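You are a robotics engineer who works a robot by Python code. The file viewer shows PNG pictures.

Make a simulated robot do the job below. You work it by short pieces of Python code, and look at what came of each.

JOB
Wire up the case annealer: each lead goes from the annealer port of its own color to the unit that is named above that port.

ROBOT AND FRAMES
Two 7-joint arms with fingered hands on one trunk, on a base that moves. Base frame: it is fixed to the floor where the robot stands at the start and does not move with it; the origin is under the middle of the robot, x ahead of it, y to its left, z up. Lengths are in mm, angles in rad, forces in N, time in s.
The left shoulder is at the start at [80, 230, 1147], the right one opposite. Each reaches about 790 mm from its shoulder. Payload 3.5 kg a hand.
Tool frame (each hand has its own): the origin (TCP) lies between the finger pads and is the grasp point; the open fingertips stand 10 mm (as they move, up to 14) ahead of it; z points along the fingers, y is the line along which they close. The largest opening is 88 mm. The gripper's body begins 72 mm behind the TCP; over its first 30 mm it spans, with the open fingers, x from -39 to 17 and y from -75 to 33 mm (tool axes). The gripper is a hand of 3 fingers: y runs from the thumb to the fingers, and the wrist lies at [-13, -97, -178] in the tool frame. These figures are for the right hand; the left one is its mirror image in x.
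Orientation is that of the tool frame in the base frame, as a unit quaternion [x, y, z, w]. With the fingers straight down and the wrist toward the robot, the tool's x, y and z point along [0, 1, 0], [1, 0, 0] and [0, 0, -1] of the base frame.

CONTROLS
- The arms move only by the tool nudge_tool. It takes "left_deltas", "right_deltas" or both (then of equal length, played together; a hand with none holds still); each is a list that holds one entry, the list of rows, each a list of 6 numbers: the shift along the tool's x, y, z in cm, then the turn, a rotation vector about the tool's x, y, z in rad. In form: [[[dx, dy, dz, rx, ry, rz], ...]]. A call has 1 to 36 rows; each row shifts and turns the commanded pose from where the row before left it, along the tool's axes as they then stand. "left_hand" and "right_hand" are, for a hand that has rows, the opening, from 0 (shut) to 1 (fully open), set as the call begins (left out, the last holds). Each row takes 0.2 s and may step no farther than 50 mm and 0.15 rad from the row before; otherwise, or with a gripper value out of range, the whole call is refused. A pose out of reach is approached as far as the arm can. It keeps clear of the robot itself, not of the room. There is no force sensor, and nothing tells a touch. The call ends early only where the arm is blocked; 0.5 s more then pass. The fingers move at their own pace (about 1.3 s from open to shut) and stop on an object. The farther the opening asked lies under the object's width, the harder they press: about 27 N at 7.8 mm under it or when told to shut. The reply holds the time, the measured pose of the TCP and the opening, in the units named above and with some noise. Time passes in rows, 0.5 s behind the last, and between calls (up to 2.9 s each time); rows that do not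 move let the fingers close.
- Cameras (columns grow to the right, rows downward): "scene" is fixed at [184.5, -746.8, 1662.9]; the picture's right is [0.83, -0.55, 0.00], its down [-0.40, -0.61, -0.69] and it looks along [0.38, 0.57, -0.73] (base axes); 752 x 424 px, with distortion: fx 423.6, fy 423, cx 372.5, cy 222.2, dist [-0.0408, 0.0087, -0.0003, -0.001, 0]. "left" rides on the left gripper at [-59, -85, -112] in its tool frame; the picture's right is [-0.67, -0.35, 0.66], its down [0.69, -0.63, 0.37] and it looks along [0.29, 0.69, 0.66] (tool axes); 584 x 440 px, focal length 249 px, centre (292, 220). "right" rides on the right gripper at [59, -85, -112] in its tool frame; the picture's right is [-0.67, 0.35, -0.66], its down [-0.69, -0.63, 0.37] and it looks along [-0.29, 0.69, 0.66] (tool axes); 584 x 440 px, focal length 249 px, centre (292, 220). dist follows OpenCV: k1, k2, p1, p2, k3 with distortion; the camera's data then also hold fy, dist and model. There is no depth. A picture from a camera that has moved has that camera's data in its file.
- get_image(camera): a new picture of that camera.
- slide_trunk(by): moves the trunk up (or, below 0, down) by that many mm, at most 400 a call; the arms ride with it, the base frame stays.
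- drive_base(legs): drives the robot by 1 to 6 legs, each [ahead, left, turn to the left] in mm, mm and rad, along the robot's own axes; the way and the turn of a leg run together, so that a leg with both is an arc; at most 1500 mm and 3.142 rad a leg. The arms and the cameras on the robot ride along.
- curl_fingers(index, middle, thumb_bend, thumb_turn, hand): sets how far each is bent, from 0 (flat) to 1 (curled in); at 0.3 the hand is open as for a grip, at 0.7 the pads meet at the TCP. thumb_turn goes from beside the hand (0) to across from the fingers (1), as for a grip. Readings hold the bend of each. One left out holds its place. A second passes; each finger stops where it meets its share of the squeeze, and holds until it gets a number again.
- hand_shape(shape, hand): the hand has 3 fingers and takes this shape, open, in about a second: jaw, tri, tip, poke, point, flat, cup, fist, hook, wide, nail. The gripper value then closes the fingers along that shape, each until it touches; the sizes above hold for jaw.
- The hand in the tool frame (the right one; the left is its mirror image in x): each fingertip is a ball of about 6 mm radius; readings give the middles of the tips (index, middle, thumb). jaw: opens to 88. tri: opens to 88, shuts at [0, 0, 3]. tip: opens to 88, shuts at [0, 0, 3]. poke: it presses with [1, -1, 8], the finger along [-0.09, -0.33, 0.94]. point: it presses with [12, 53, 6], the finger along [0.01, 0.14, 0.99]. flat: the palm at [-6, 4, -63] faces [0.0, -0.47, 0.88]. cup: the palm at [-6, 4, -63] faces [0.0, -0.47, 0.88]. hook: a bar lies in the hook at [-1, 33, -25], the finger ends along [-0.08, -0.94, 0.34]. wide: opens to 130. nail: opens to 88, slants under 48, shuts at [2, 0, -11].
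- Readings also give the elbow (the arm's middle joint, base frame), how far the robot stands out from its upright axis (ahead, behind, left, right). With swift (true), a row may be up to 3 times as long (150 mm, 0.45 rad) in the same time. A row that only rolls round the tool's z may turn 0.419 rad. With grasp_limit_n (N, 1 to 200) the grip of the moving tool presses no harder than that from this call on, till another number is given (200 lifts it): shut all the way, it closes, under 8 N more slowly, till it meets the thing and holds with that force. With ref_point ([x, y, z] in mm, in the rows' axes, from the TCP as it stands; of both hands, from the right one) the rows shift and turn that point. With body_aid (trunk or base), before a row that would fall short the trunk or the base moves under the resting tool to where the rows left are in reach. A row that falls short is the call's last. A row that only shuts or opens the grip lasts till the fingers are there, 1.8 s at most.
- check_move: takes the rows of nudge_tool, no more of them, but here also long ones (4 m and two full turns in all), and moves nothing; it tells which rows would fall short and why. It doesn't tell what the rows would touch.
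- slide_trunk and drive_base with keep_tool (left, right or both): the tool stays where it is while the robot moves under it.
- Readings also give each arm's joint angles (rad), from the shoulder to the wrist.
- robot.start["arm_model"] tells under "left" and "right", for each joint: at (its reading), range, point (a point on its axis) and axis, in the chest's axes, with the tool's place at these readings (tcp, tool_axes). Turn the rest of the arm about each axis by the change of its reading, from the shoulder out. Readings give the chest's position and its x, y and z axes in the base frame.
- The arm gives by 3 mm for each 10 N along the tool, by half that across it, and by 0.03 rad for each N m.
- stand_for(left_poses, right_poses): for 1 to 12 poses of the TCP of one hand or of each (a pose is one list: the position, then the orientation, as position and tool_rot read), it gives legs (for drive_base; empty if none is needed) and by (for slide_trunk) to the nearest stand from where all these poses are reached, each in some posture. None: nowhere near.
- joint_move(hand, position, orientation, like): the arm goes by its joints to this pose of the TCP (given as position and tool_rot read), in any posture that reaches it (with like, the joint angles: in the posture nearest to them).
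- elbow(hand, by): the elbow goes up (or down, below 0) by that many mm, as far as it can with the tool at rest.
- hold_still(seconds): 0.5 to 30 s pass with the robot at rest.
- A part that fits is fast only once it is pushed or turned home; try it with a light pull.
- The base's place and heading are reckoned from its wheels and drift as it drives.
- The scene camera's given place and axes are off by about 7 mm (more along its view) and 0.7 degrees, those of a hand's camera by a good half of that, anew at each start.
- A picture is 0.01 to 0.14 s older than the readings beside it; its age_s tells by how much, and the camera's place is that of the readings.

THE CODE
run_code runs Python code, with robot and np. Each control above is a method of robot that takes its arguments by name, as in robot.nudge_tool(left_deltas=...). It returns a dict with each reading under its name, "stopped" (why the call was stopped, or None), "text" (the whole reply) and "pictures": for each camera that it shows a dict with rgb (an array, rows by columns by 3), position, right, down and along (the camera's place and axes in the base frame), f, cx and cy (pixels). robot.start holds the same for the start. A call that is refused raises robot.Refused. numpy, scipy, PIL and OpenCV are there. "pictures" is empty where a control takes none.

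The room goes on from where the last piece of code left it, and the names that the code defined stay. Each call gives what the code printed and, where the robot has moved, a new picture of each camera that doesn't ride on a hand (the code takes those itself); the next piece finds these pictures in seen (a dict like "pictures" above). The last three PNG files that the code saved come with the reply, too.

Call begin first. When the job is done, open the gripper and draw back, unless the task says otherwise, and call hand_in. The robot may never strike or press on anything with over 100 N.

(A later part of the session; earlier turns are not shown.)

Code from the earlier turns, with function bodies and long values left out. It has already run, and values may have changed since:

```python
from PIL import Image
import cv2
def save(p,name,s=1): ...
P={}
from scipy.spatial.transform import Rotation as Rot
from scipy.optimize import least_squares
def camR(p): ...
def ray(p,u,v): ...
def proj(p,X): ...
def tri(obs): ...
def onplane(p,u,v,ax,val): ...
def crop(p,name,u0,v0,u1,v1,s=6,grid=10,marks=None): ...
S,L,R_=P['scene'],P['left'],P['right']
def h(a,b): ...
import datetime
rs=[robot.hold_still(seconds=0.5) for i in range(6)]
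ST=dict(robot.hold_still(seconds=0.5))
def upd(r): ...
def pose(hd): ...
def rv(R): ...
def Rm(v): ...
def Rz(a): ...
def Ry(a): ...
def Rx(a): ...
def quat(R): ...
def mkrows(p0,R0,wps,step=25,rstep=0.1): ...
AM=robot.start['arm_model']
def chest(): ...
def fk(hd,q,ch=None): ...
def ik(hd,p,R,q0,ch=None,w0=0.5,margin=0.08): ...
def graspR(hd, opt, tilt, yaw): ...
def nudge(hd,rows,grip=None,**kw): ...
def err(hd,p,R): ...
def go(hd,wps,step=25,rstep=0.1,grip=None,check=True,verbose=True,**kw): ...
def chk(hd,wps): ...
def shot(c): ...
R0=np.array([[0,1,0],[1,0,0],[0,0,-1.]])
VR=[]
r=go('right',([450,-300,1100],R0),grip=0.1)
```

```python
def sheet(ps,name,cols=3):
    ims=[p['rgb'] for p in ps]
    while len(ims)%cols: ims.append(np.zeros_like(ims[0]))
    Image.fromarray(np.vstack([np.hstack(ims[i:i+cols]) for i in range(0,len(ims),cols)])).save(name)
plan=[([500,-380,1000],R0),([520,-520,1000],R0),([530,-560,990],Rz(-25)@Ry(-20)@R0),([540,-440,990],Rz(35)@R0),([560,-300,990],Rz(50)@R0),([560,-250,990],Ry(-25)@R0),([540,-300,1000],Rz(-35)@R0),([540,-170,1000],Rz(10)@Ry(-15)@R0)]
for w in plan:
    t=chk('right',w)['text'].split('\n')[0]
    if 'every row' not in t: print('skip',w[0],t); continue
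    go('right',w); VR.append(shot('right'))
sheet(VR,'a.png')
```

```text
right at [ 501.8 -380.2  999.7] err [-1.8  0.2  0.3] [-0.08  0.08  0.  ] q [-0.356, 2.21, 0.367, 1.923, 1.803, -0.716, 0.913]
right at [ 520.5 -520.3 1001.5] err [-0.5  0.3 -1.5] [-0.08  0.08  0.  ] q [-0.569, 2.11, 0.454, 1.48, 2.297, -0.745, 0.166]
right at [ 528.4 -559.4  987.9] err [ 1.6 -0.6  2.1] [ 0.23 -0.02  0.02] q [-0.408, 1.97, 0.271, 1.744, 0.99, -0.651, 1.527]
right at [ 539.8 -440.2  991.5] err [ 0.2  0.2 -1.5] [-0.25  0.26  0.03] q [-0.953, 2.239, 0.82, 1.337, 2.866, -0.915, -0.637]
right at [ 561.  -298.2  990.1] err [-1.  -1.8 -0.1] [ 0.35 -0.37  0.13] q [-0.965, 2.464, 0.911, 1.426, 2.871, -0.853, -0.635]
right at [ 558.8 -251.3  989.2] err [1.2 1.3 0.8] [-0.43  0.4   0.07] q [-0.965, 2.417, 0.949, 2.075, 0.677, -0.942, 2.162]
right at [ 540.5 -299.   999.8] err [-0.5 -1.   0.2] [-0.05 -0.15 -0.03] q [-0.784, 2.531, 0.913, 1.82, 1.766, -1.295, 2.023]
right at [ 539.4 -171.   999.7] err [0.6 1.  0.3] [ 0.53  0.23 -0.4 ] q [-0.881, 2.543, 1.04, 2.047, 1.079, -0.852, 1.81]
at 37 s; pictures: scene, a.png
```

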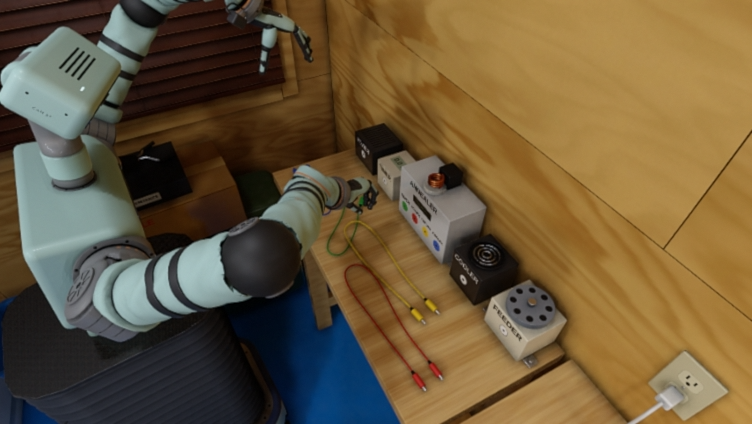

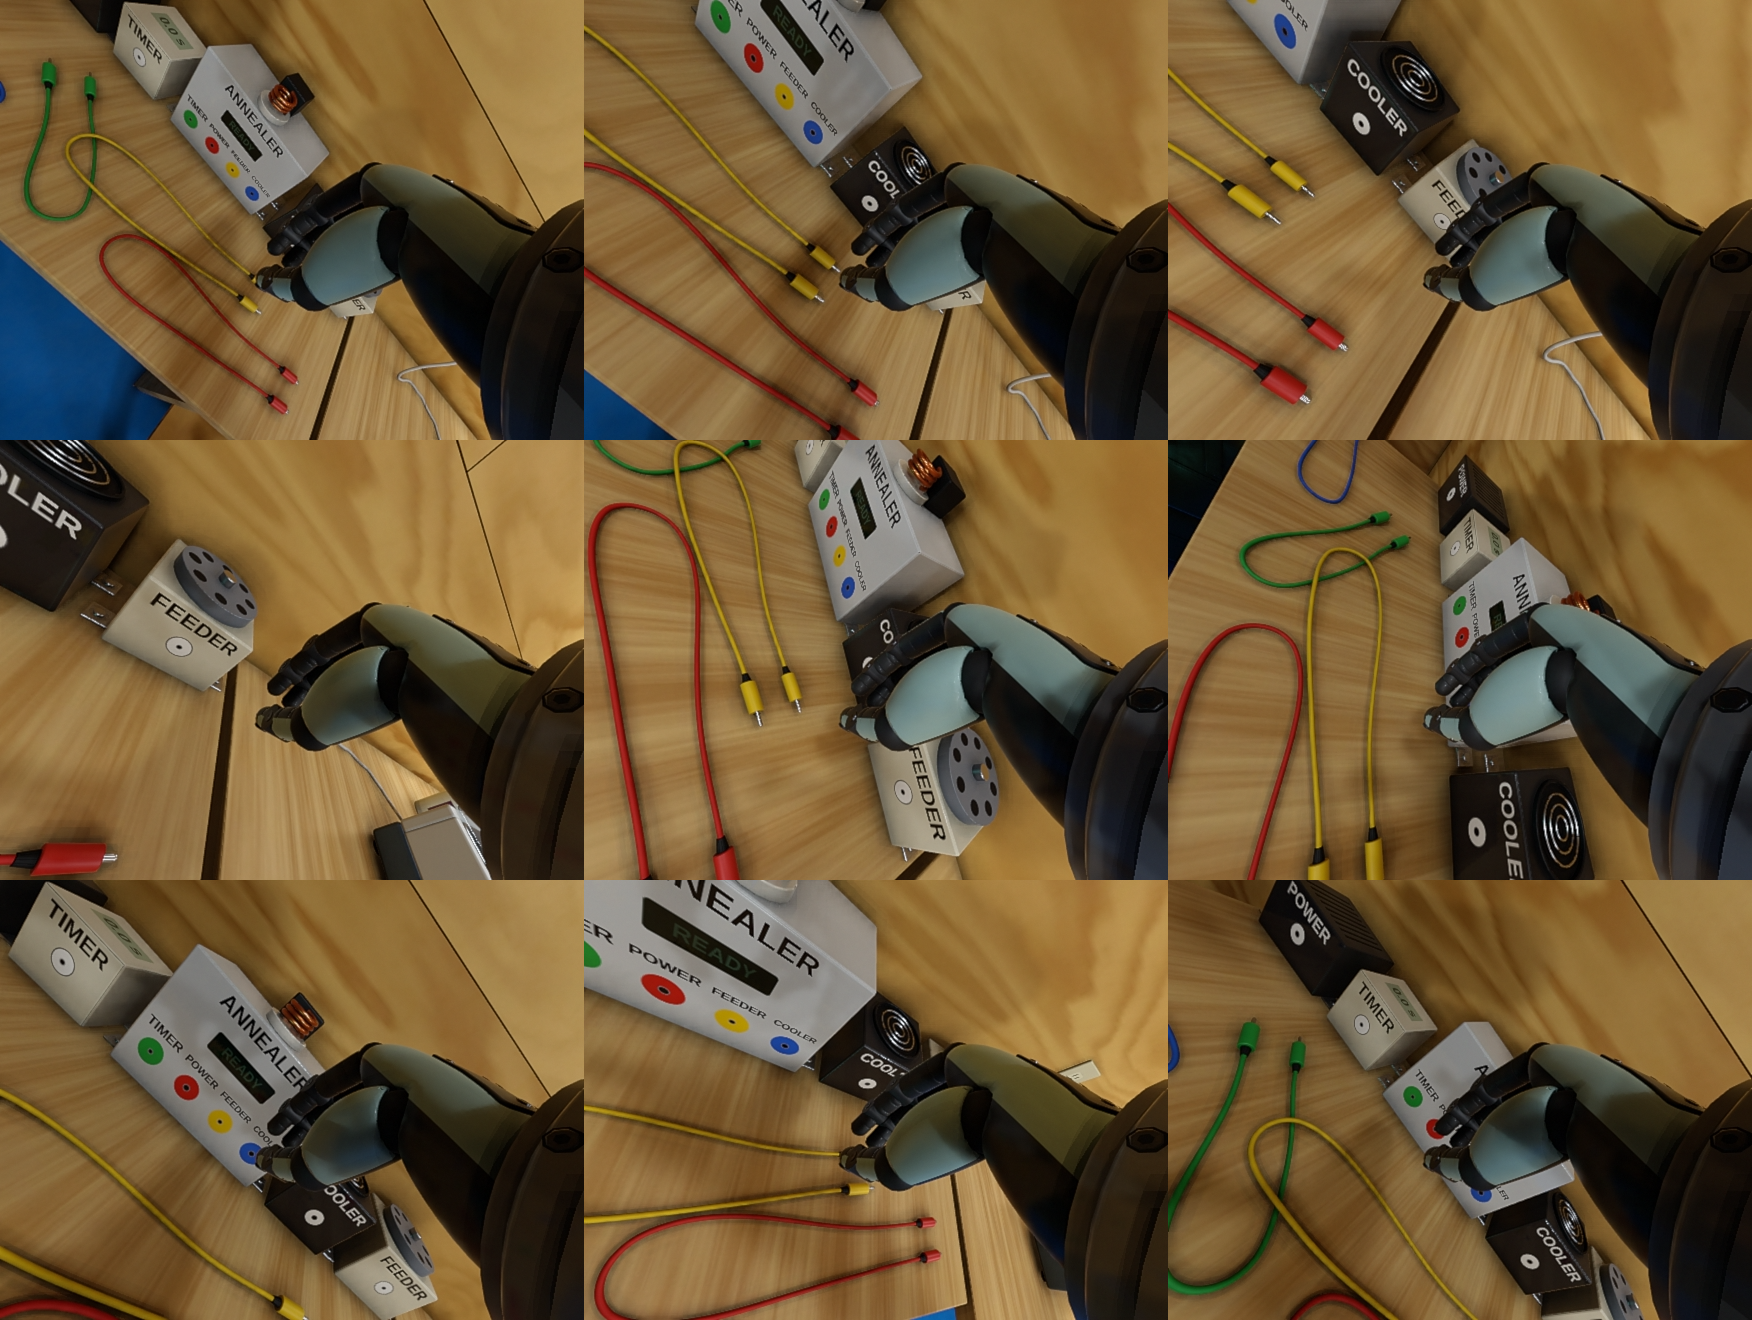

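```python
go('right',([450,-480,1100],R0)); VR.append(shot('right'))
VL=[shot('left')]
plan=[([470,30,1100],R0),([520,120,1000],R0),([560,160,1000],Rz(25)@Ry(-15)@R0),([550,60,990],Rz(-35)@R0),([560,-20,990],Ry(-25)@R0),([560,-100,1000],Rz(-15)@Ry(-20)@R0),([520,-140,1020],Rz(-40)@R0),([540,-60,1000],Rz(25)@R0)]
for w in plan:
    t=chk('left',w)['text'].split('\n')[0]
    if 'every row' not in t: print('skip',w[0],t); continue
    go('left',w,grip=0.1); VL.append(shot('left'))
sheet(VL,'a.png')
```

```text
right at [ 451.7 -482.7 1098.1] err [-1.7  2.7  1.9] [-0.08 -0.08  0.08] q [-0.579, 1.792, 1.049, 1.737, 2.114, -1.412, 0.653]
left at [ 468.2   31.  1101.5] err [ 1.8 -1.  -1.5] [-0.08 -0.08  0.  ] q [2.157, 0.909, -1.393, 1.988, 1.991, -1.789, 2.131]
left at [520.5 120.6 999.2] err [-0.5 -0.6  0.8] [0.08 0.24 0.  ] q [1.806, 1.105, -1.408, 2.061, 1.602, -1.574, 1.916]
left at [560.2 160.9 999.9] err [-0.2 -0.9  0.1] [-0.13 -0.21  0.01] q [1.878, 1.016, -1.578, 2.019, 1.508, -1.916, 2.522]
left at [549.1  58.4 991.2] err [ 0.9  1.6 -1.2] [ 0.2   0.11 -0.03] q [1.705, 0.983, -1.309, 1.824, 1.628, -1.189, 1.047]
left at [560.4 -19.5 989.9] err [-0.4 -0.5  0.1] [-0.05 -0.17  0.24] q [1.766, 0.613, -1.456, 1.883, 1.127, -1.852, 2.346]
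left at [ 563.7 -101.6 1000.8] err [-3.7  1.6 -0.8] [-0.01 -0.05 -0.48] q [1.813, 0.482, -1.396, 1.677, 1.115, -1.532, 1.977]
left at [ 516.8 -138.7 1018.6] err [ 3.2 -1.3  1.4] [0.16 0.2  0.2 ] q [1.868, 0.433, -1.265, 1.477, 1.628, -1.342, 1.211]
left at [ 541.7  -60.2 1002.1] err [-1.7  0.2 -2.1] [-0.35  0.09 -0.07] q [2.108, 0.379, -1.625, 1.412, 1.946, -1.829, 2.487]
at 57 s; pictures: scene, a.png
```

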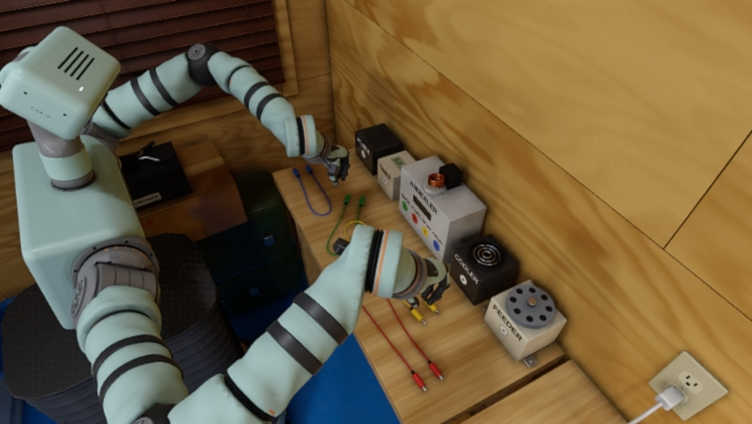

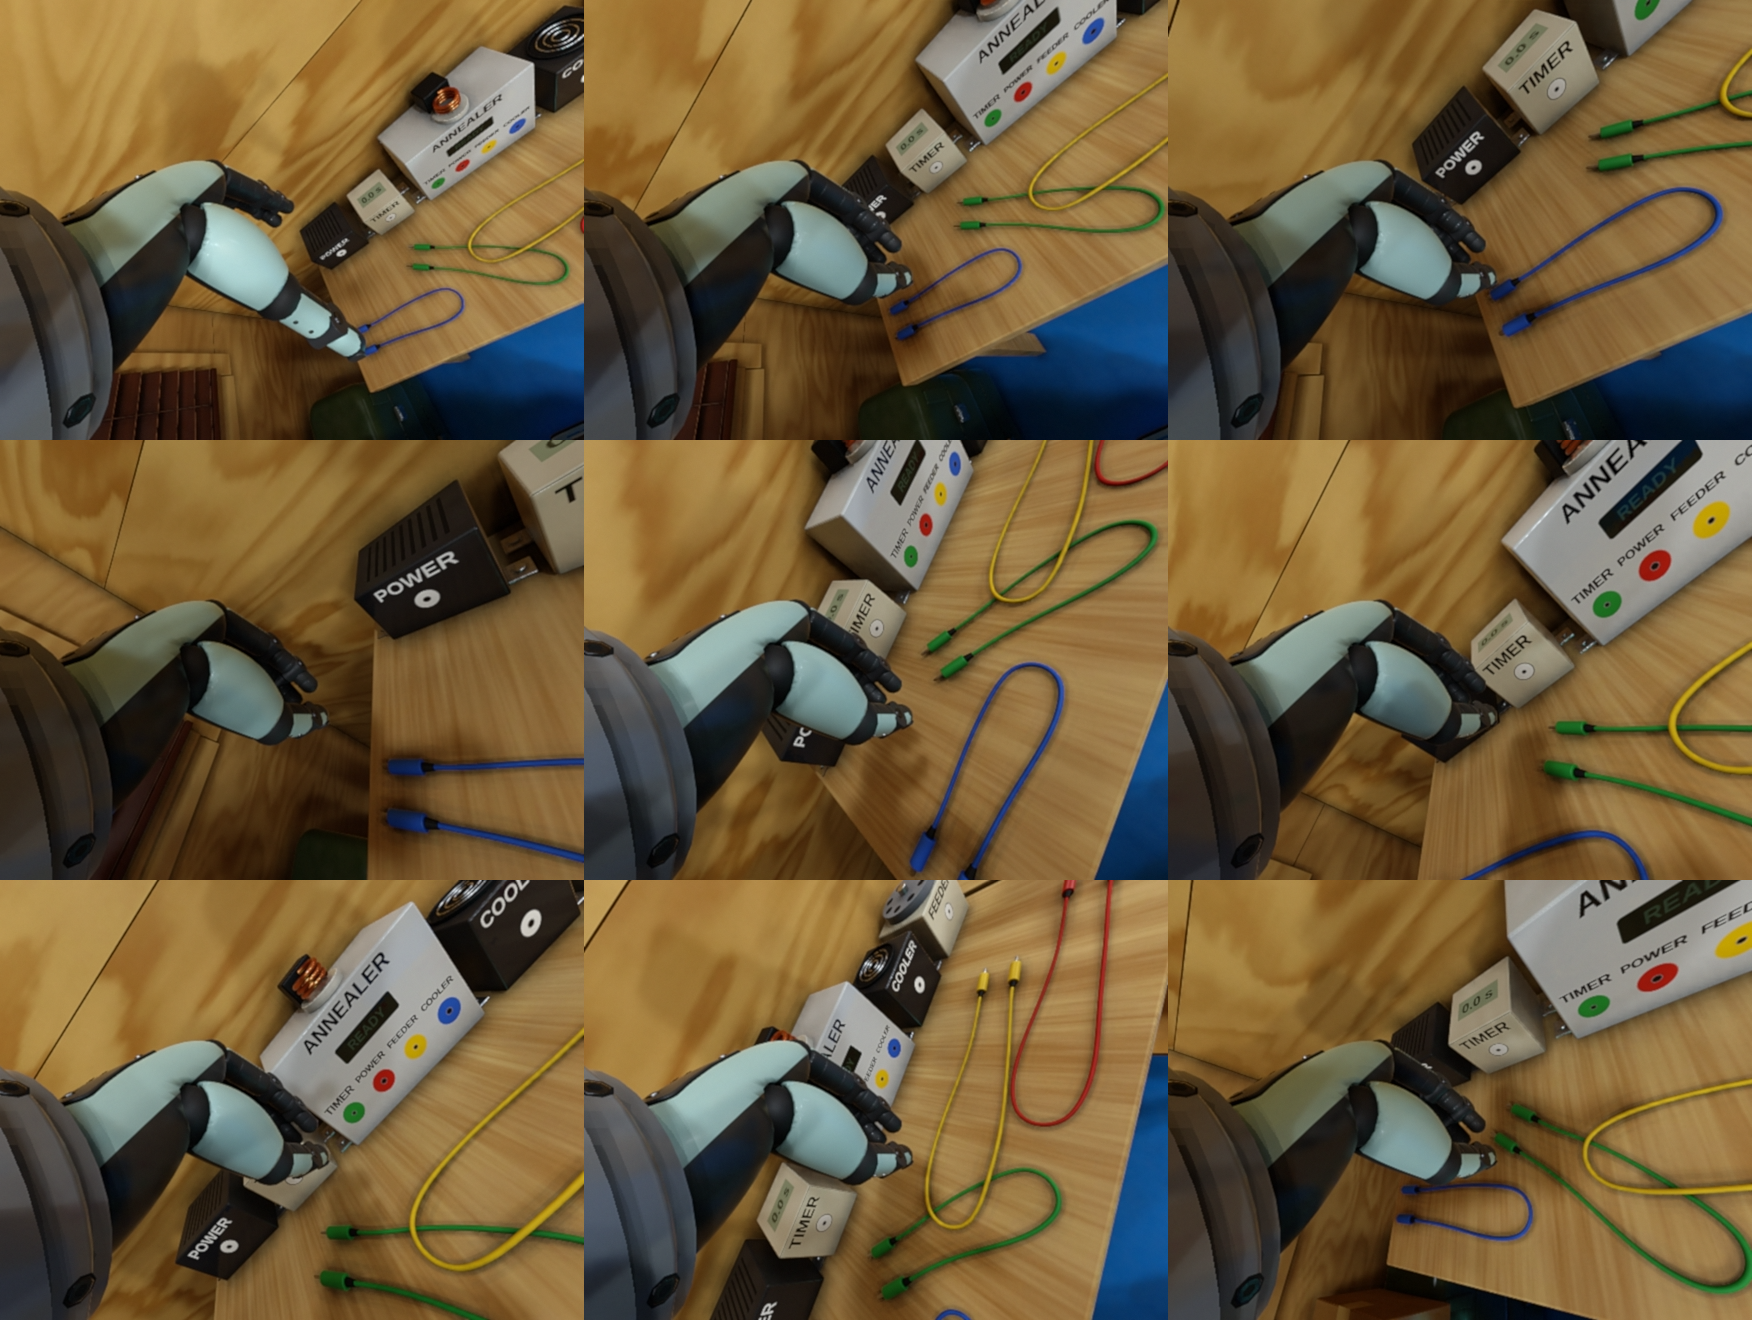

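```python
from scipy import ndimage as ndi
def dot(p,u,v,r=4):
    g=p['rgb'].astype(float).max(2)
    u,v=int(round(u)),int(round(v))
    if not(r+4<u<g.shape[1]-r-5 and r+4<v<g.shape[0]-r-5): return None
    gs=ndi.gaussian_filter(g,0.8)
    # dark centre surrounded by a brighter ring
    dog=ndi.gaussian_filter(g,3)-gs
    w=dog[v-r:v+r+1,u-r:u+r+1]; j,i=np.unravel_index(np.argmax(w),w.shape); u+=i-r;v+=j-r
    uu,vv=float(u),float(v)
    Y,X=np.mgrid[v-4:v+5,u-4:u+5]; G=g[v-4:v+5,u-4:u+5]
    lo=gs[v,u]; hi=np.percentile(G,75)
    W=np.clip((hi+lo)/2+0.15*(hi-lo)-G,0,None)
    lab,n=ndi.label(W>0)
    if lab[4,4]==0:return None
    W=W*(lab==lab[4,4])
    return (W*X).sum()/W.sum(),(W*Y).sum()/W.sum()
man={'R':[{'T':(139,57),'g':(190,119),'r':(212,145),'y':(232,170),'b':(252,193)},
 {'g':(721,17),'r':(753,58),'y':(784,96),'b':(813,132),'C':(869,203)},
 {'b':(1285,31),'C':(1361,124),'F':(1441,221)},
 {'F':(179,647)},
 {'g':(824,499),'r':(832,526),'y':(839,556),'b':(848,587),'F':(903,792)},
 {'P':(1451,495),'T':(1459,550),'g':(1460,605),'r':(1463,636),'C':(1477,831)},
 {'T':(63,962),'g':(150,1051),'r':(187,1087),'y':(220,1121),'C':(314,1217),'F':(383,1288)},
 {'r':(663,990),'y':(732,1021),'b':(785,1045),'C':(867,1083)},
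 {'P':(1297,934),'T':(1362,1025),'g':(1413,1096),'C':(1529,1261)}],
 'L':[{'P':(341,254),'T':(390,217),'g':(438,183),'r':(463,165),'y':(489,146),'b':(517,126)},
 {'T':(938,172),'g':(992,118),'r':(1023,92),'y':(1056,63),'b':(1092,31)},
 {'P':(1473,167),'T':(1556,89)},{'P':(427,598)},
 {'T':(877,628),'g':(910,556),'r':(926,525),'y':(941,494),'b':(955,463)},
 {'T':(1524,671),'g':(1607,604),'r':(1655,565),'y':(1711,520)},
 {'P':(229,1246),'g':(354,1112),'r':(384,1080),'y':(415,1046),'b':(449,1010),'C':(531,922)},
 {'T':(824,1223),'y':(882,1079),'b':(895,1048),'C':(920,985),'F':(949,911)},
 {'T':(1498,1049),'g':(1594,1006),'r':(1657,978),'y':(1741,940)}]}
OBS=[]
for k,V in(('R',VR),('L',VL)):
    for i,m in enumerate(man[k]):
        for n,(u,v) in m.items():
            d=dot(V[i],u%584,v%440,2)
            if d: OBS.append((V[i],n,d))
names=list('PTgrybCF')
def corr(p,x):
    q=dict(p);R=camR(p).T  # columns = cam axes
    U,_,Vt=np.linalg.svd(R);R=U@Vt
    q['position']=np.array(p['position'])+R@x[:3];R2=R@Rm(x[3:6]/1000)
    q['right'],q['down'],q['along']=R2.T
    if len(x)>6:q['f']=p['f']*(1+x[6]/1000)
    return q
X0=np.array([tri([(p,*d) for p,m,d in OBS if m==n])[0] for n in names])
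def bundle(OBS,nx=6):
    def f(x):
        c={'right':x[:nx],'left':x[nx:2*nx]};X=x[2*nx:].reshape(-1,3)
        return np.r_[np.concatenate([proj(corr(p,c[p['cam']]),X[names.index(n)])-d for p,n,d in OBS]),x[:2*nx]*0.02]
    s=least_squares(f,np.r_[np.zeros(2*nx),X0.ravel()],loss='soft_l1',f_scale=0.7)
    return s
for nx in(7,6):
    s=bundle(OBS,nx);print(s.x[:nx],s.x[nx:2*nx]);print(s.x[2*nx:].reshape(-1,3));e=s.fun[:-2*nx].reshape(-1,2);print('rms',np.sqrt((e**2).mean()))
last=None
for (p,n,d),ee in zip(OBS,e):
    if p is not last: print('\n',p['cam'],end=' ');last=p
    print(n,ee.round(1),end=' ')
```

```text
[  1.37   3.69   2.99   1.42   6.11 -12.27   7.34] [-0.77  5.48  4.61  3.04 -4.1   3.75  0.68]
[[ 715.09  103.92  896.72]
 [ 697.43  -30.93  897.42]
 [ 683.57 -139.81  897.98]
 [ 677.46 -189.42  898.03]
 [ 671.5  -238.82  898.11]
 [ 665.73 -288.52  897.92]
 [ 652.79 -397.67  898.09]
 [ 636.23 -536.29  898.47]]
rms 0.9369172120476874
[  1.05   3.82   4.92   1.44   6.93 -12.15] [-0.54  5.5   4.73  3.11 -4.39  3.91]
[[ 714.8   103.77  896.79]
 [ 697.44  -31.01  897.26]
 [ 683.43 -139.88  897.92]
 [ 677.33 -189.51  897.95]
 [ 671.33 -238.84  898.07]
 [ 665.68 -288.62  897.76]
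 [ 652.63 -397.71  898.  ]
 [ 635.9  -536.28  898.51]]
rms 0.9286806455886795

 right T [ 0.6 -0.6] g [ 0.3 -0.6] r [ 0.2 -0.4] y [ 0.1 -0.5] b [ 0.2 -0.3] 
 right g [ 0.2 -0.1] r [0.4 0.3] y [0.1 0.2] b [0.3 0.6] C [0.4 0.6] 
 right b [-0.2 -0.4] C [0.1 0.1] F [0.2 0.3] 
 right F [-0.5 -0.6] 
 right g [-0.1  1.2] r [-0.1  1.2] y [-0.2  0.9] b [-0.1  1.3] F [0.1 0.4] 
 right P [-3.6 -3. ] T [-1.2 -4. ] g [ 0.1 -0.1] r [ 0.  -0.1] C [ 0.1 -0.9] 
 right T [0.3 0.1] g [0.1 0.1] r [0.2 0.3] y [0.2 0.2] C [0.2 0.4] F [0.1 0. ] 
 right r [-0.9 -1. ] y [-0.4 -0.5] b [-0.2 -0.3] C [-0.4 -0.3] 
 right P [0.1 0.6] T [0.  0.7] g [-0.   0.4] C [-0.3 -0.4] 
 left P [-2.7 -3.6] T [0.1 0.8] g [0.2 0.9] r [0.3 0.8] y [-0.   1.2] b [-0.6  0.7] 
 left T [-1.9 -6.5] g [ 0.  -0.2] r [ 0.1 -0.3] y [ 0.  -0.3] b [-0.1 -0.4] 
 left P [-0.5  0.3] T [-0.5  0.4] 
 left P [ 0.2 -0.1] 
 left T [ 0.  -0.2] g [ 0.1 -0.2] r [ 0.2 -0.4] y [ 0.1 -0.4] b [ 0.1 -0.3] 
 left T [ 0.5 -0.2] g [ 0.  -0.3] r [ 0.1 -0.4] y [-0.2 -0.5] 
 left P [ 0.1 -0. ] g [-0.1  0.1] r [ 0.1 -0. ] y [-0.  -0.1] b [ 0.1 -0.2] C [ 0.1 -0.7] 
 left T [0.3 0. ] y [0.3 0.4] b [0.3 0.4] C [0.3 0.3] F [0.1 0.3] 
 left T [-0.1  0.6] g [-0.5  0.7] r [-0.3  0.5] y [-0.   0.2]
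at 57 s; pictures: none, as the robot has not moved
```

```python
OBS=[o for o,ee in zip(OBS,e) if np.linalg.norm(ee)<2.5]
views=[];[views.append(p) for p,_,_ in OBS if not any(p is v for v in views)]
vi=[[i for i,v in enumerate(views) if v is p][0] for p,_,_ in OBS]
def f(x):
    c={'right':x[:6],'left':x[6:12]};X=x[12:36].reshape(-1,3);dv=x[36:].reshape(-1,6)
    cs=[corr(v,c[v['cam']]+dv[i]) for i,v in enumerate(views)]
    return np.r_[np.concatenate([proj(cs[i],X[names.index(n)])-d for i,(p,n,d) in zip(vi,OBS)])/0.15,x[:12]/8,(dv/[.4,.4,.4,1.2,1.2,1.2]).ravel()]
s2=least_squares(f,np.r_[s.x,np.zeros(6*len(views))],loss='soft_l1',f_scale=2)
CAL={'right':s2.x[:6],'left':s2.x[6:12]};PORT=dict(zip(names,s2.x[12:36].reshape(-1,3)))
print(CAL);print(PORT);DV=s2.x[36:].reshape(-1,6);print(DV.std(0),np.sqrt((s2.fun[:2*len(OBS)]**2).mean())*.15)
cov=np.linalg.inv(s2.jac.T@s2.jac);print(np.sqrt(np.diag(cov))[:36])
XP=np.array([PORT[n] for n in names]);k=np.polyfit(XP[:,1],XP[:,0],1);print('yaw',np.degrees(np.arctan(-k[0])),XP[:,0]-np.polyval(k,XP[:,1]))
def cal(p):
    return corr(p,CAL[p['cam']])
CR=[corr(v,CAL[v['cam']]+DV[i]) for i,v in enumerate(views)]
crop(VR[2],'a.png',40,140,170,240,8)
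crop(VR[4],'b.png',130,205,250,305,8)
crop(VR[2],'c.png',70,300,200,420,8)
```

```text
{'right': array([  3.08,   4.69,   5.21,   2.15,   0.99, -10.4 ]), 'left': array([-1.33,  4.84,  4.29, -0.11, -2.27,  3.58])}
{'P': array([713.67, 103.78, 897.44]), 'T': array([697.12, -30.74, 897.55]), 'g': array([ 683.82, -140.06,  897.56]), 'r': array([ 677.76, -189.69,  897.66]), 'y': array([ 671.89, -239.3 ,  897.58]), 'b': array([ 665.85, -288.94,  897.59]), 'C': array([ 652.87, -398.26,  897.51]), 'F': array([ 636.33, -537.34,  897.42])}
[0.19 0.26 0.26 0.89 0.57 0.51] 0.060071598142509446
[0.77 0.63 0.61 1.51 1.62 1.12 0.77 0.7  0.64 1.44 1.48 1.12 0.9  0.59 1.19 0.55 0.46 0.98 0.48 0.45 0.93 0.45 0.44 0.92 0.44 0.45 0.92 0.45 0.45 0.92 0.51
 0.47 0.95 0.69 0.6  1.05]
yaw -6.8746769066480455 [ 0.32 -0.02 -0.13 -0.22 -0.1  -0.16  0.04  0.27]
at 57 s; pictures: a.png, b.png, c.png
```

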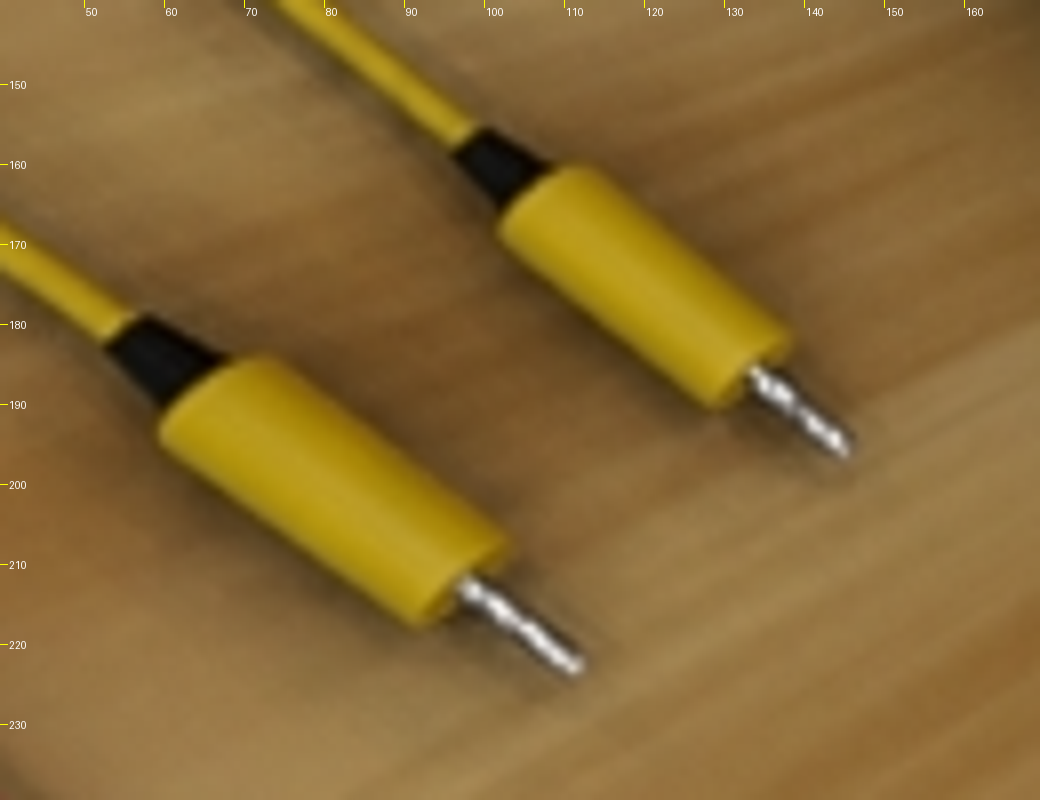

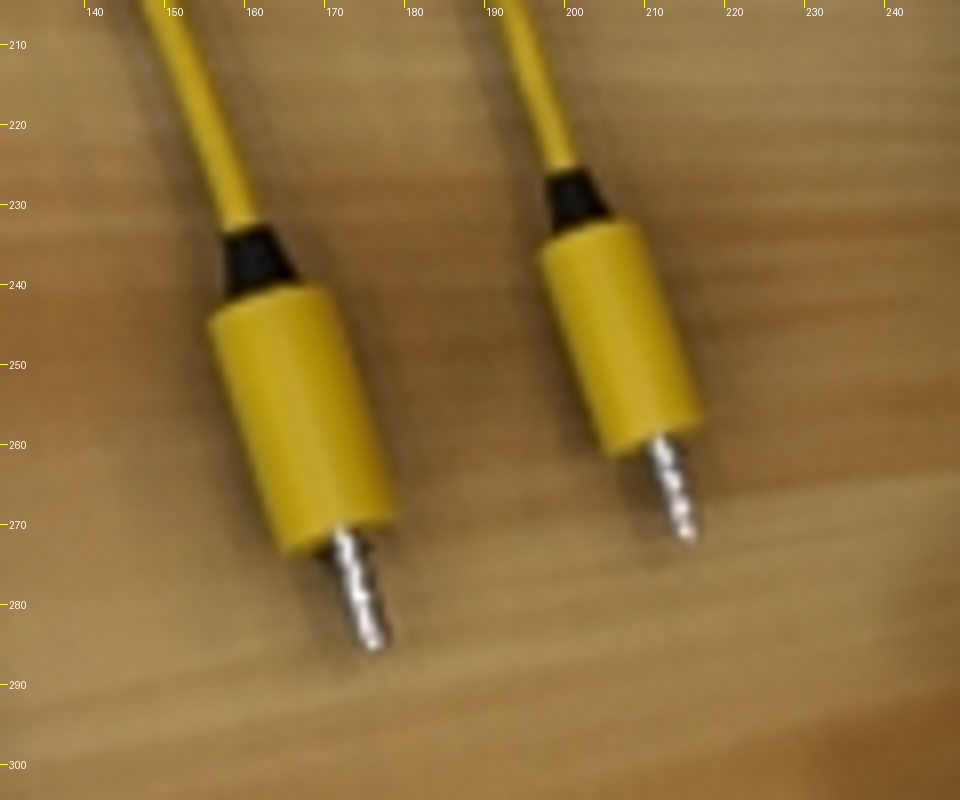

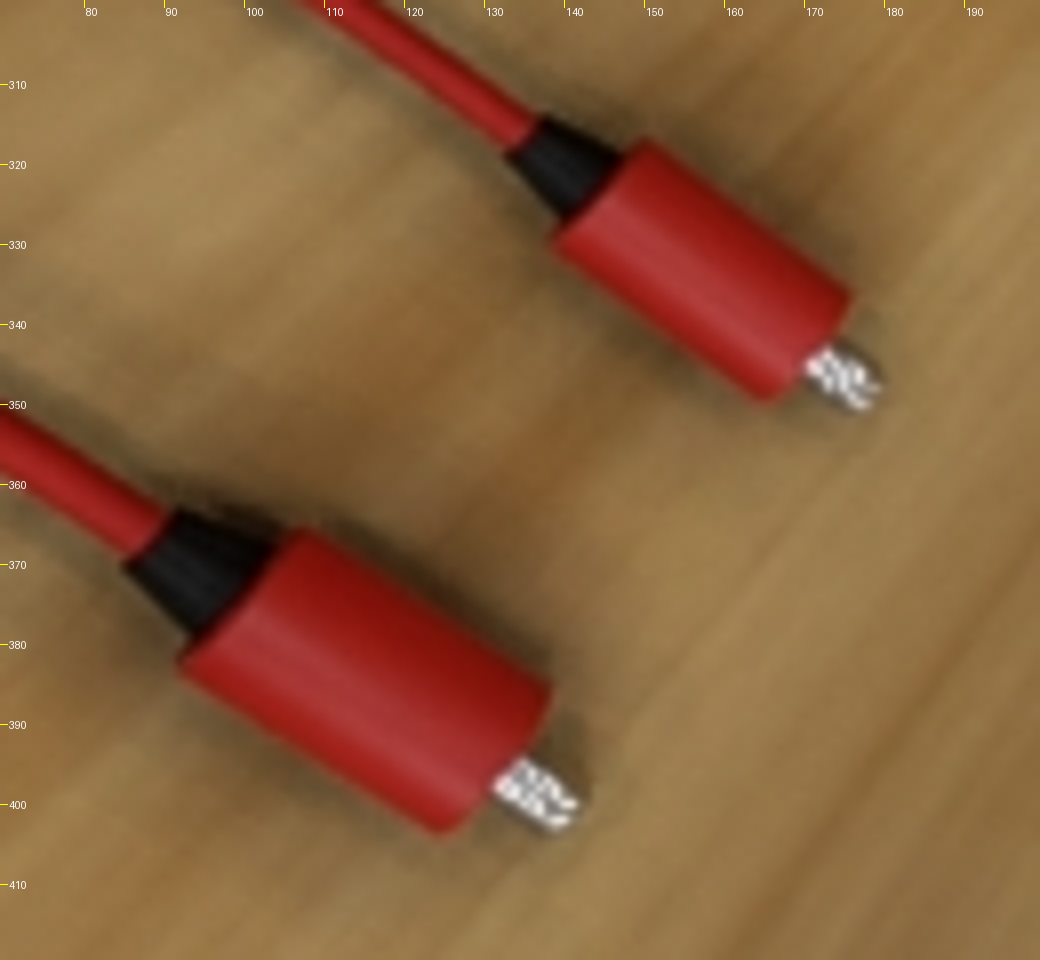

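```python
from scipy.spatial import ConvexHull
def colr(c,col):
    c=np.asarray(c,float);R,G,B=c[...,0],c[...,1],c[...,2];s=R+G+B+30
    if col=='r':return (R-G)/s/0.33
    if col=='g':return (G-np.maximum(R,B))/s/0.10
    if col=='b':return (B-np.maximum(R,G))/s/0.10
    if col=='y':return (G-B-0.8*np.maximum(R-G-0.17*R,0))/s/0.25
def basis(a):
    a=a/np.linalg.norm(a);k=np.eye(3)[np.argmin(np.abs(a))];u=np.cross(a,k);u/=np.linalg.norm(u);return a,u,np.cross(a,u)
def cylpts(c,a,r,s0,s1,n=48):
    a,u,v=basis(a);t=np.linspace(0,2*np.pi,n,endpoint=False);ring=r*(np.outer(np.cos(t),u)+np.outer(np.sin(t),v))
    return np.vstack([c+s0*a+ring,c+s1*a+ring])
def sil(p,c,a,r,s0,s1):
    q=proj(p,cylpts(c,a,r,s0,s1));H=ConvexHull(q);return q[H.vertices],H.equations
def edges(p,col,c,a,r,Lh,sr=4,dark=60):
    poly,eq=sil(p,c,a,r,-Lh,Lh);cl=np.vstack([poly,poly[:1]]);d=np.r_[0,np.cumsum(np.linalg.norm(np.diff(cl,axis=0),axis=1))]
    t=np.arange(0,d[-1],1.0);q=np.stack([np.interp(t,d,cl[:,0]),np.interp(t,d,cl[:,1])],1)
    nn=eq[np.argmax(q@eq[:,:2].T+eq[:,2],1),:2]
    img=p['rgb'].astype(float);out=[];ks=np.arange(-sr-3,sr+3.01,0.25)
    for qq,n in zip(q,nn):
        s=qq+np.outer(ks,n)
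        if s.min()<0 or s[:,0].max()>img.shape[1]-1 or s[:,1].max()>img.shape[0]-1:continue
        pr=np.stack([ndi.map_coordinates(img[...,i],[s[:,1],s[:,0]],order=1) for i in range(3)],1)
        m=colr(pr,col)>1
        cand=[i for i in range(10,len(ks)-11) if m[i] and not m[i+1] and m[i-8:i].all() and not m[i+3:i+10].any()]
        if not cand:continue
        i=min(cand,key=lambda i:abs(ks[i]));ci,co=pr[i-8],pr[i+9]
        if co.max()<dark:continue
        w=(pr[i-8:i+10]-ci)@(co-ci)/((co-ci)@(co-ci))
        k=np.argmax(w>0.5)
        if k==0:continue
        kk=ks[i-8+k-1]+0.25*(0.5-w[k-1])/(w[k]-w[k-1])
        out.append(qq+kk*n)
    return np.array(out).reshape(-1,2)
def fitplug(ps,col,c,a,r=7,Lh=15,free=False,its=(8,5,3,2),prior=None,dark=60):
    c=np.array(c,float);a=np.array(a,float);a/=np.linalg.norm(a)
    for sr in its:
        E=[edges(p,col,c,a,r,Lh,sr,dark) for p in ps];_,u,v=basis(a)
        def un(x):
            aa=a+(x[3]*u+x[4]*v)/20;return c+x[:3],aa/np.linalg.norm(aa),r+(x[5] if free else 0),Lh+(x[6] if free else 0)
        def f(x):
            cc,aa,rr,ll=un(x);o=[x*0.02]
            for p,e in zip(ps,E):
                if len(e):
                    eq=sil(p,cc,aa,rr,-ll,ll)[1];o.append((e@eq[:,:2].T+eq[:,2]).max(1))
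            if prior:o.append(prior(cc,aa))
            return np.concatenate(o)
        s=least_squares(f,np.zeros(7 if free else 5),loss='soft_l1' if sr>3 else 'cauchy',f_scale=0.4,diff_step=None,x_scale=1.0)
        c,a,r,Lh=un(s.x)
    return dict(c=c,a=a,r=r,Lh=Lh,n=[len(e) for e in E],res=float(np.median(np.abs(s.fun))),E=E)
PIN=14;PR=7;PL=15
def overlay(p,fit,half=45,s=6,extra=None,ctr=None,pts=True):
    from PIL import ImageDraw
    c,a=fit['c'],fit['a'];u,v=proj(p,c if ctr is None else ctr);u0,v0=int(u)-half,int(v)-half
    im=Image.fromarray(p['rgb']).crop((u0,v0,u0+2*half,v0+2*half)).resize((2*half*s,2*half*s),Image.BICUBIC);d=ImageDraw.Draw(im)
    T=lambda q:[tuple(x) for x in (np.atleast_2d(q)-[u0,v0]+.5)*s]
    for rr,s0,s1 in((fit['r'],-fit['Lh'],fit['Lh']),(1.75,fit['Lh'],fit['Lh']+PIN)):
        q=T(sil(p,c,a,rr,s0,s1)[0]);d.line(q+q[:1],fill=(0,255,255))
    if extra is not None:
        for x,y in T(proj(p,extra)):d.line([x-4,y,x+4,y],fill=(255,0,255));d.line([x,y-4,x,y+4],fill=(255,0,255))
    return np.array(im)
def grid(ims,name,cols=3):
    ims=list(ims)
    while len(ims)%cols: ims.append(np.zeros_like(ims[0]))
    Image.fromarray(np.vstack([np.hstack(ims[i:i+cols]) for i in range(0,len(ims),cols)])).save(name)
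ini={'y1':([(2,80,201),(4,167,256),(1,222,289)],[0,-1,0],[1,2,4,0]),'y2':([(2,120,175),(4,207,246),(1,238,257)],[0,-1,0],[1,2,4]),
 'r1':([(2,115,385),(0,279,404)],[0,-1,0],[0,2,3,7]),'r2':([(2,157,333),(0,289,375)],[0,-1,0],[0,1,2,7]),
 'g1':([(0,49,73),(8,80,156),(5,211,78)],[.6,.8,0],[0,8,5,10,11,13,14,15,16]),'g2':([(0,90,87),(8,130,173),(5,231,103)],[.6,.8,0],[0,8,5,10,11,13,14,15,16]),
 'b1':([(12,406,381),(11,349,324)],[0,1,0],[10,11,12,13,17]),'b2':([(12,406,326),(11,337,289)],[0,1,0],[10,11,12,17])}
PLUG={};ims=[]
for k,(o,a,vs) in ini.items():
    c=tri([(CR[i],u,v) for i,u,v in o])[0]
    F=fitplug([CR[i] for i in vs],k[0],c,a,free=True,its=(8,6,5,3,2),dark=40);PLUG[k]=F
    print(k,F['c'],F['a'],round(F['r'],2),round(F['Lh'],2),F['n'],round(F['res'],2))
    ims+=[overlay(CR[i],F,35,5) for i in vs[:2]]
grid(ims,'a.png',4)
```

```text
y1 [ 528.78 -398.08  863.97] [ 0.08 -0.99 -0.12] 6.07 13.63 [64, 105, 83, 37] 0.17
y2 [ 567.59 -396.78  866.04] [ 0.02 -1.    0.02] 5.95 13.11 [61, 89, 72] 0.14
r1 [ 442.85 -515.37  863.72] [-0.03 -1.   -0.04] 6.26 13.37 [32, 105, 0, 35] 0.09
r2 [ 482.89 -516.57  863.32] [-0.03 -1.    0.01] 6.22 13.41 [31, 66, 91, 34] 0.13
g1 [591.37  -4.16 863.49] [0.7  0.72 0.01] 6.21 13.22 [61, 76, 48, 52, 81, 69, 80, 75, 67] 0.15
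g2 [620.29 -32.41 863.81] [ 0.7   0.72 -0.  ] 6.15 13.27 [55, 66, 43, 50, 77, 61, 78, 65, 59] 0.13
b1 [525.57 176.39 862.66] [ 0.14  0.99 -0.04] 6.21 13.85 [44, 71, 55, 11, 44] 0.23
b2 [566.04 171.   861.43] [0.14 0.99 0.02] 6.22 13.72 [44, 60, 78, 41] 0.19
at 57 s; pictures: a.png
```

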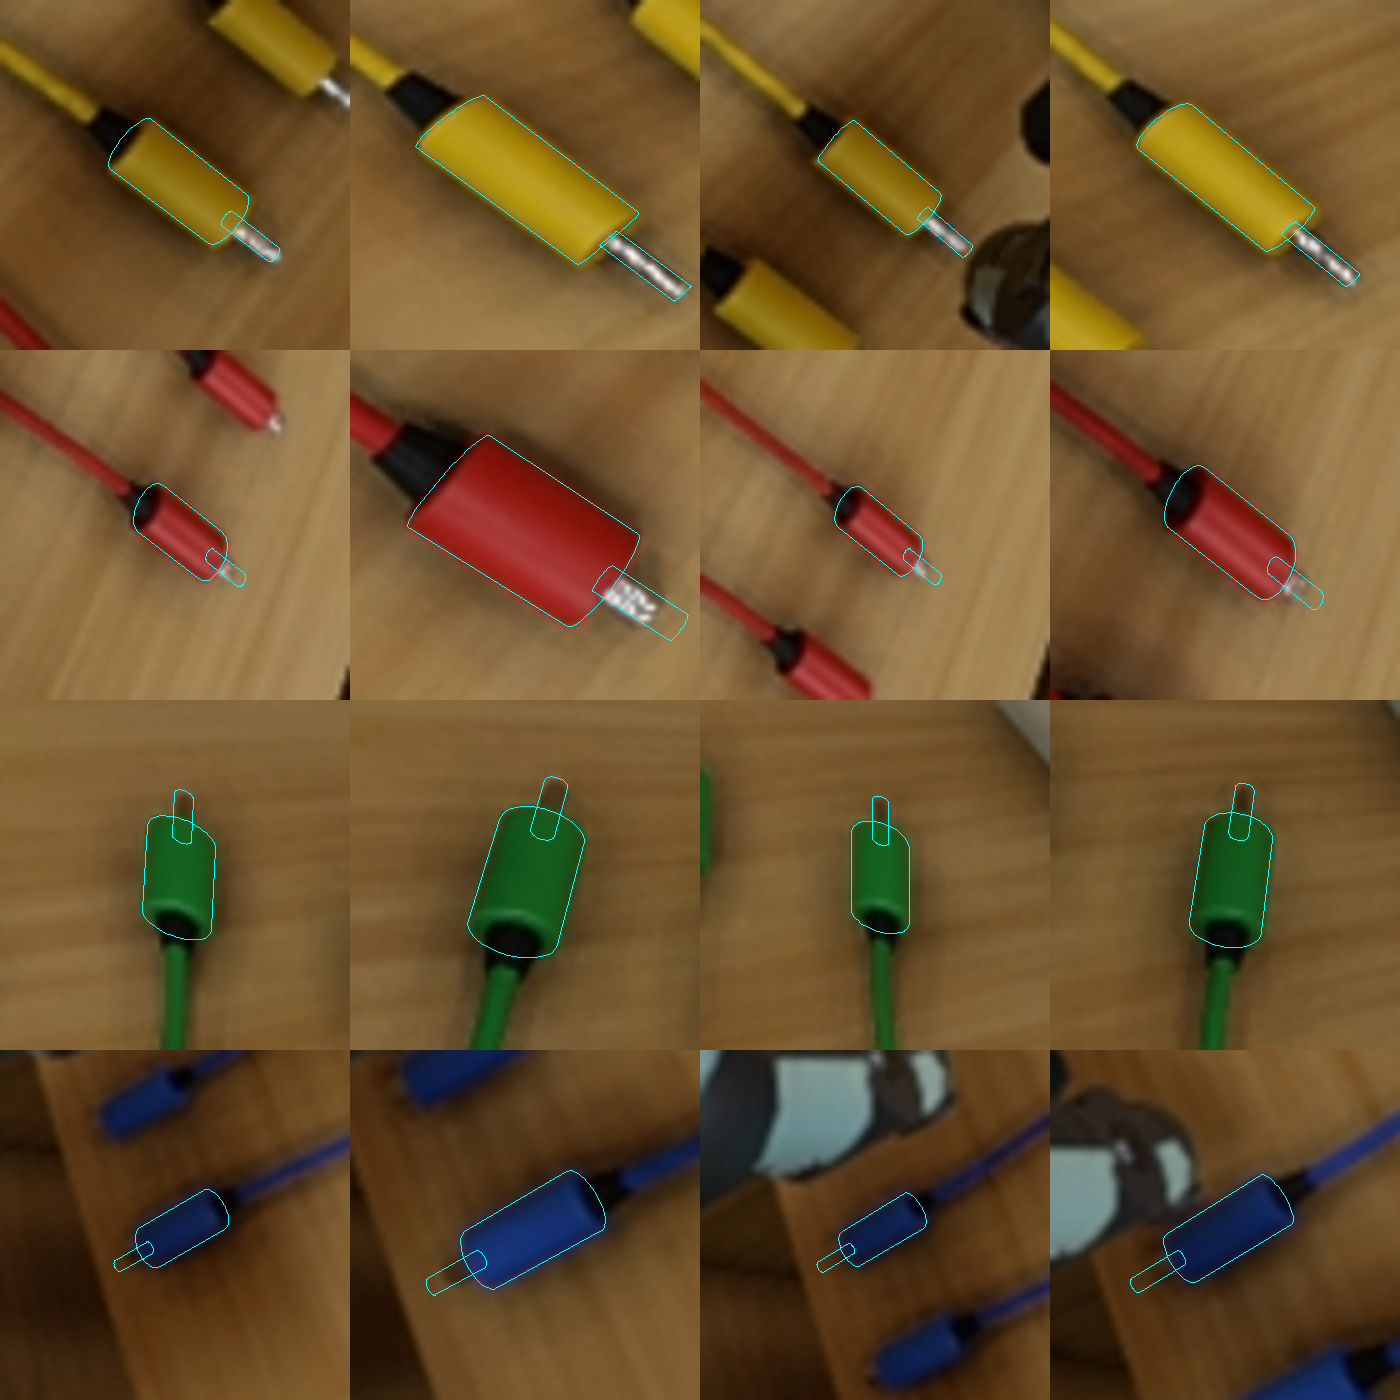

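```python
YAW=-6.87;ZT=857.5
RB=Rz(YAW);OB=np.r_[(PORT['r']+PORT['y'])[:2]/2,ZT]
def toB(X):return (np.asarray(X)-OB)@RB
def frB(X):return np.asarray(X,float)@RB.T+OB
for n in names:print(n,toB(PORT[n]))
for k in PLUG:print(k,toB(PLUG[k]['c']))
sobs=[(PORT['P'],h(727,307)),(PORT['T'],h(770,362)),(PORT['g'],h(810,411)),(PORT['r'],h(829,436)),(PORT['y'],h(850,462)),(PORT['b'],h(873,490)),(PORT['C'],h(927,558)),(PORT['F'],h(1007,660)),
(PLUG['g1']['c'],h(694,399)),(PLUG['g2']['c'],h(724,402)),(PLUG['y1']['c'],h(833,629)),(PLUG['y2']['c'],h(862,611)),(PLUG['b1']['c'],h(592,346)),(PLUG['b2']['c'],h(618,338)),(PLUG['r1']['c'],h(837,760)),(PLUG['r2']['c'],h(870,740))]
ss=least_squares(lambda x:np.r_[np.concatenate([proj(corr(S,x),X)-uv for X,uv in sobs]),x*0.03],np.zeros(6));CAL['scene']=ss.x;print(ss.x,np.abs(ss.fun).max())
S['cam']='scene';Sc=cal(S)
def onface(p,u,v,uu=0):
    o,d=ray(p,u,v);o=toB(o);d=d@RB;return o+d*(uu-o[0])/d[0]
def ontop(p,u,v,z=0):
    o,d=ray(p,u,v);o=toB(o);d=d@RB;return o+d*(z-o[2])/d[2]
q=lambda x,y:(330+x/4-.5,110+y/4-.5)
for n,c in{'P':[(102,92),(102,170),(172,260),(178,165)],'T':[(192,200),(190,280),(250,362),(252,270)],'A':[(288,230),(276,398),(445,615),(478,447)],'C':[(497,552),(478,657),(578,780),(608,665)],'F':[(648,748),(618,835),(748,1003),(790,922)]}.items():
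    print(n,[onface(Sc,*q(*x))[1:].round().tolist() for x in c])
print('ann back',ontop(Sc,*q(628,385),150),'feeder back',ontop(Sc,*q(947,840),90))
print('bench',[ontop(Sc,*h(*x)).round().tolist() for x in[(805,846),(560,380),(1130,705),(660,310),(830,846)]])
print('base',[onplane(Sc,*h(*x),2,z).round().tolist() for x,z in[((560,800),150),((490,690),200),((572,845),100),((640,657),0),((665,650),0),((605,575),0),((470,625),0)]])
def topview(p,name=None,s=1.3,z=3):
    us=np.arange(60,-340,-1/s);vs=np.arange(480,-460,-1/s);U,V=np.meshgrid(us,vs,indexing='ij')
    X=frB(np.stack([U.ravel(),V.ravel(),np.full(U.size,z)],1));q=proj(p,X).astype(np.float32)
    q[((X-p['position'])@p['along'])<20]=-9
    im=cv2.remap(p['rgb'],q[:,0].reshape(U.shape),q[:,1].reshape(U.shape),cv2.INTER_CUBIC)
    for v in range(-400,500,100):cv2.putText(im,str(v),(int((480-v)*s)-12,14),0,0.4,(255,255,255));cv2.line(im,(int((480-v)*s),16),(int((480-v)*s),26),(255,255,255))
    for u in range(-300,50,50):cv2.putText(im,str(u),(12,int((60-u)*s)+4),0,0.4,(255,255,255));cv2.line(im,(0,int((60-u)*s)),(10,int((60-u)*s)),(255,255,255))
    if name:Image.fromarray(im).save(name)
    return im
topview(Sc,'a.png')
sc=shot('scene');crop(sc,'b.png',250,120,480,330,5,20)
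```

```text
P [  0.5  320.64  39.94]
T [  0.15 185.1   40.05]
g [ 0.03 74.98 40.06]
r [-0.06 24.98 40.16]
y [  0.06 -24.98  40.08]
b [ -0.   -74.98  40.09]
C [   0.18 -185.08   40.01]
F [   0.4  -325.13   39.92]
y1 [-123.03 -199.73    6.47]
y2 [ -84.65 -193.8     8.54]
r1 [-194.32 -326.46    6.22]
r2 [-154.43 -322.86    5.82]
g1 [-108.01  198.84    5.99]
g2 [-75.92 174.26   6.31]
b1 [-194.94  370.22    5.16]
b2 [-154.11  369.71    3.93]
[ 5.56  9.22  5.66 10.31 -6.96  0.85] 0.5540179570695614
P [[374.0, 82.0], [380.0, 7.0], [259.0, 6.0], [249.0, 98.0]]
T [[228.0, 83.0], [231.0, 9.0], [140.0, 5.0], [142.0, 85.0]]
A [[100.0, 148.0], [104.0, 2.0], [-104.0, 3.0], [-106.0, 149.0]]
C [[-137.0, 95.0], [-139.0, 4.0], [-236.0, 8.0], [-233.0, 108.0]]
F [[-272.0, 87.0], [-273.0, 6.0], [-380.0, 6.0], [-379.0, 87.0]]
ann back [  99.49 -104.25  150.  ] feeder back [  93.47 -380.78   90.  ]
bench [[-258.0, -379.0, -0.0], [-260.0, 325.0, -0.0], [102.0, -409.0, 0.0], [-72.0, 411.0, 0.0], [-238.0, -390.0, 0.0]]
base [[223.0, -88.0, 150.0], [199.0, 150.0, 200.0], [208.0, -150.0, 100.0], [506.0, 168.0, 0.0], [561.0, 153.0, 0.0], [542.0, 406.0, -0.0], [224.0, 451.0, 0.0]]
at 57 s; pictures: a.png, b.png
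```

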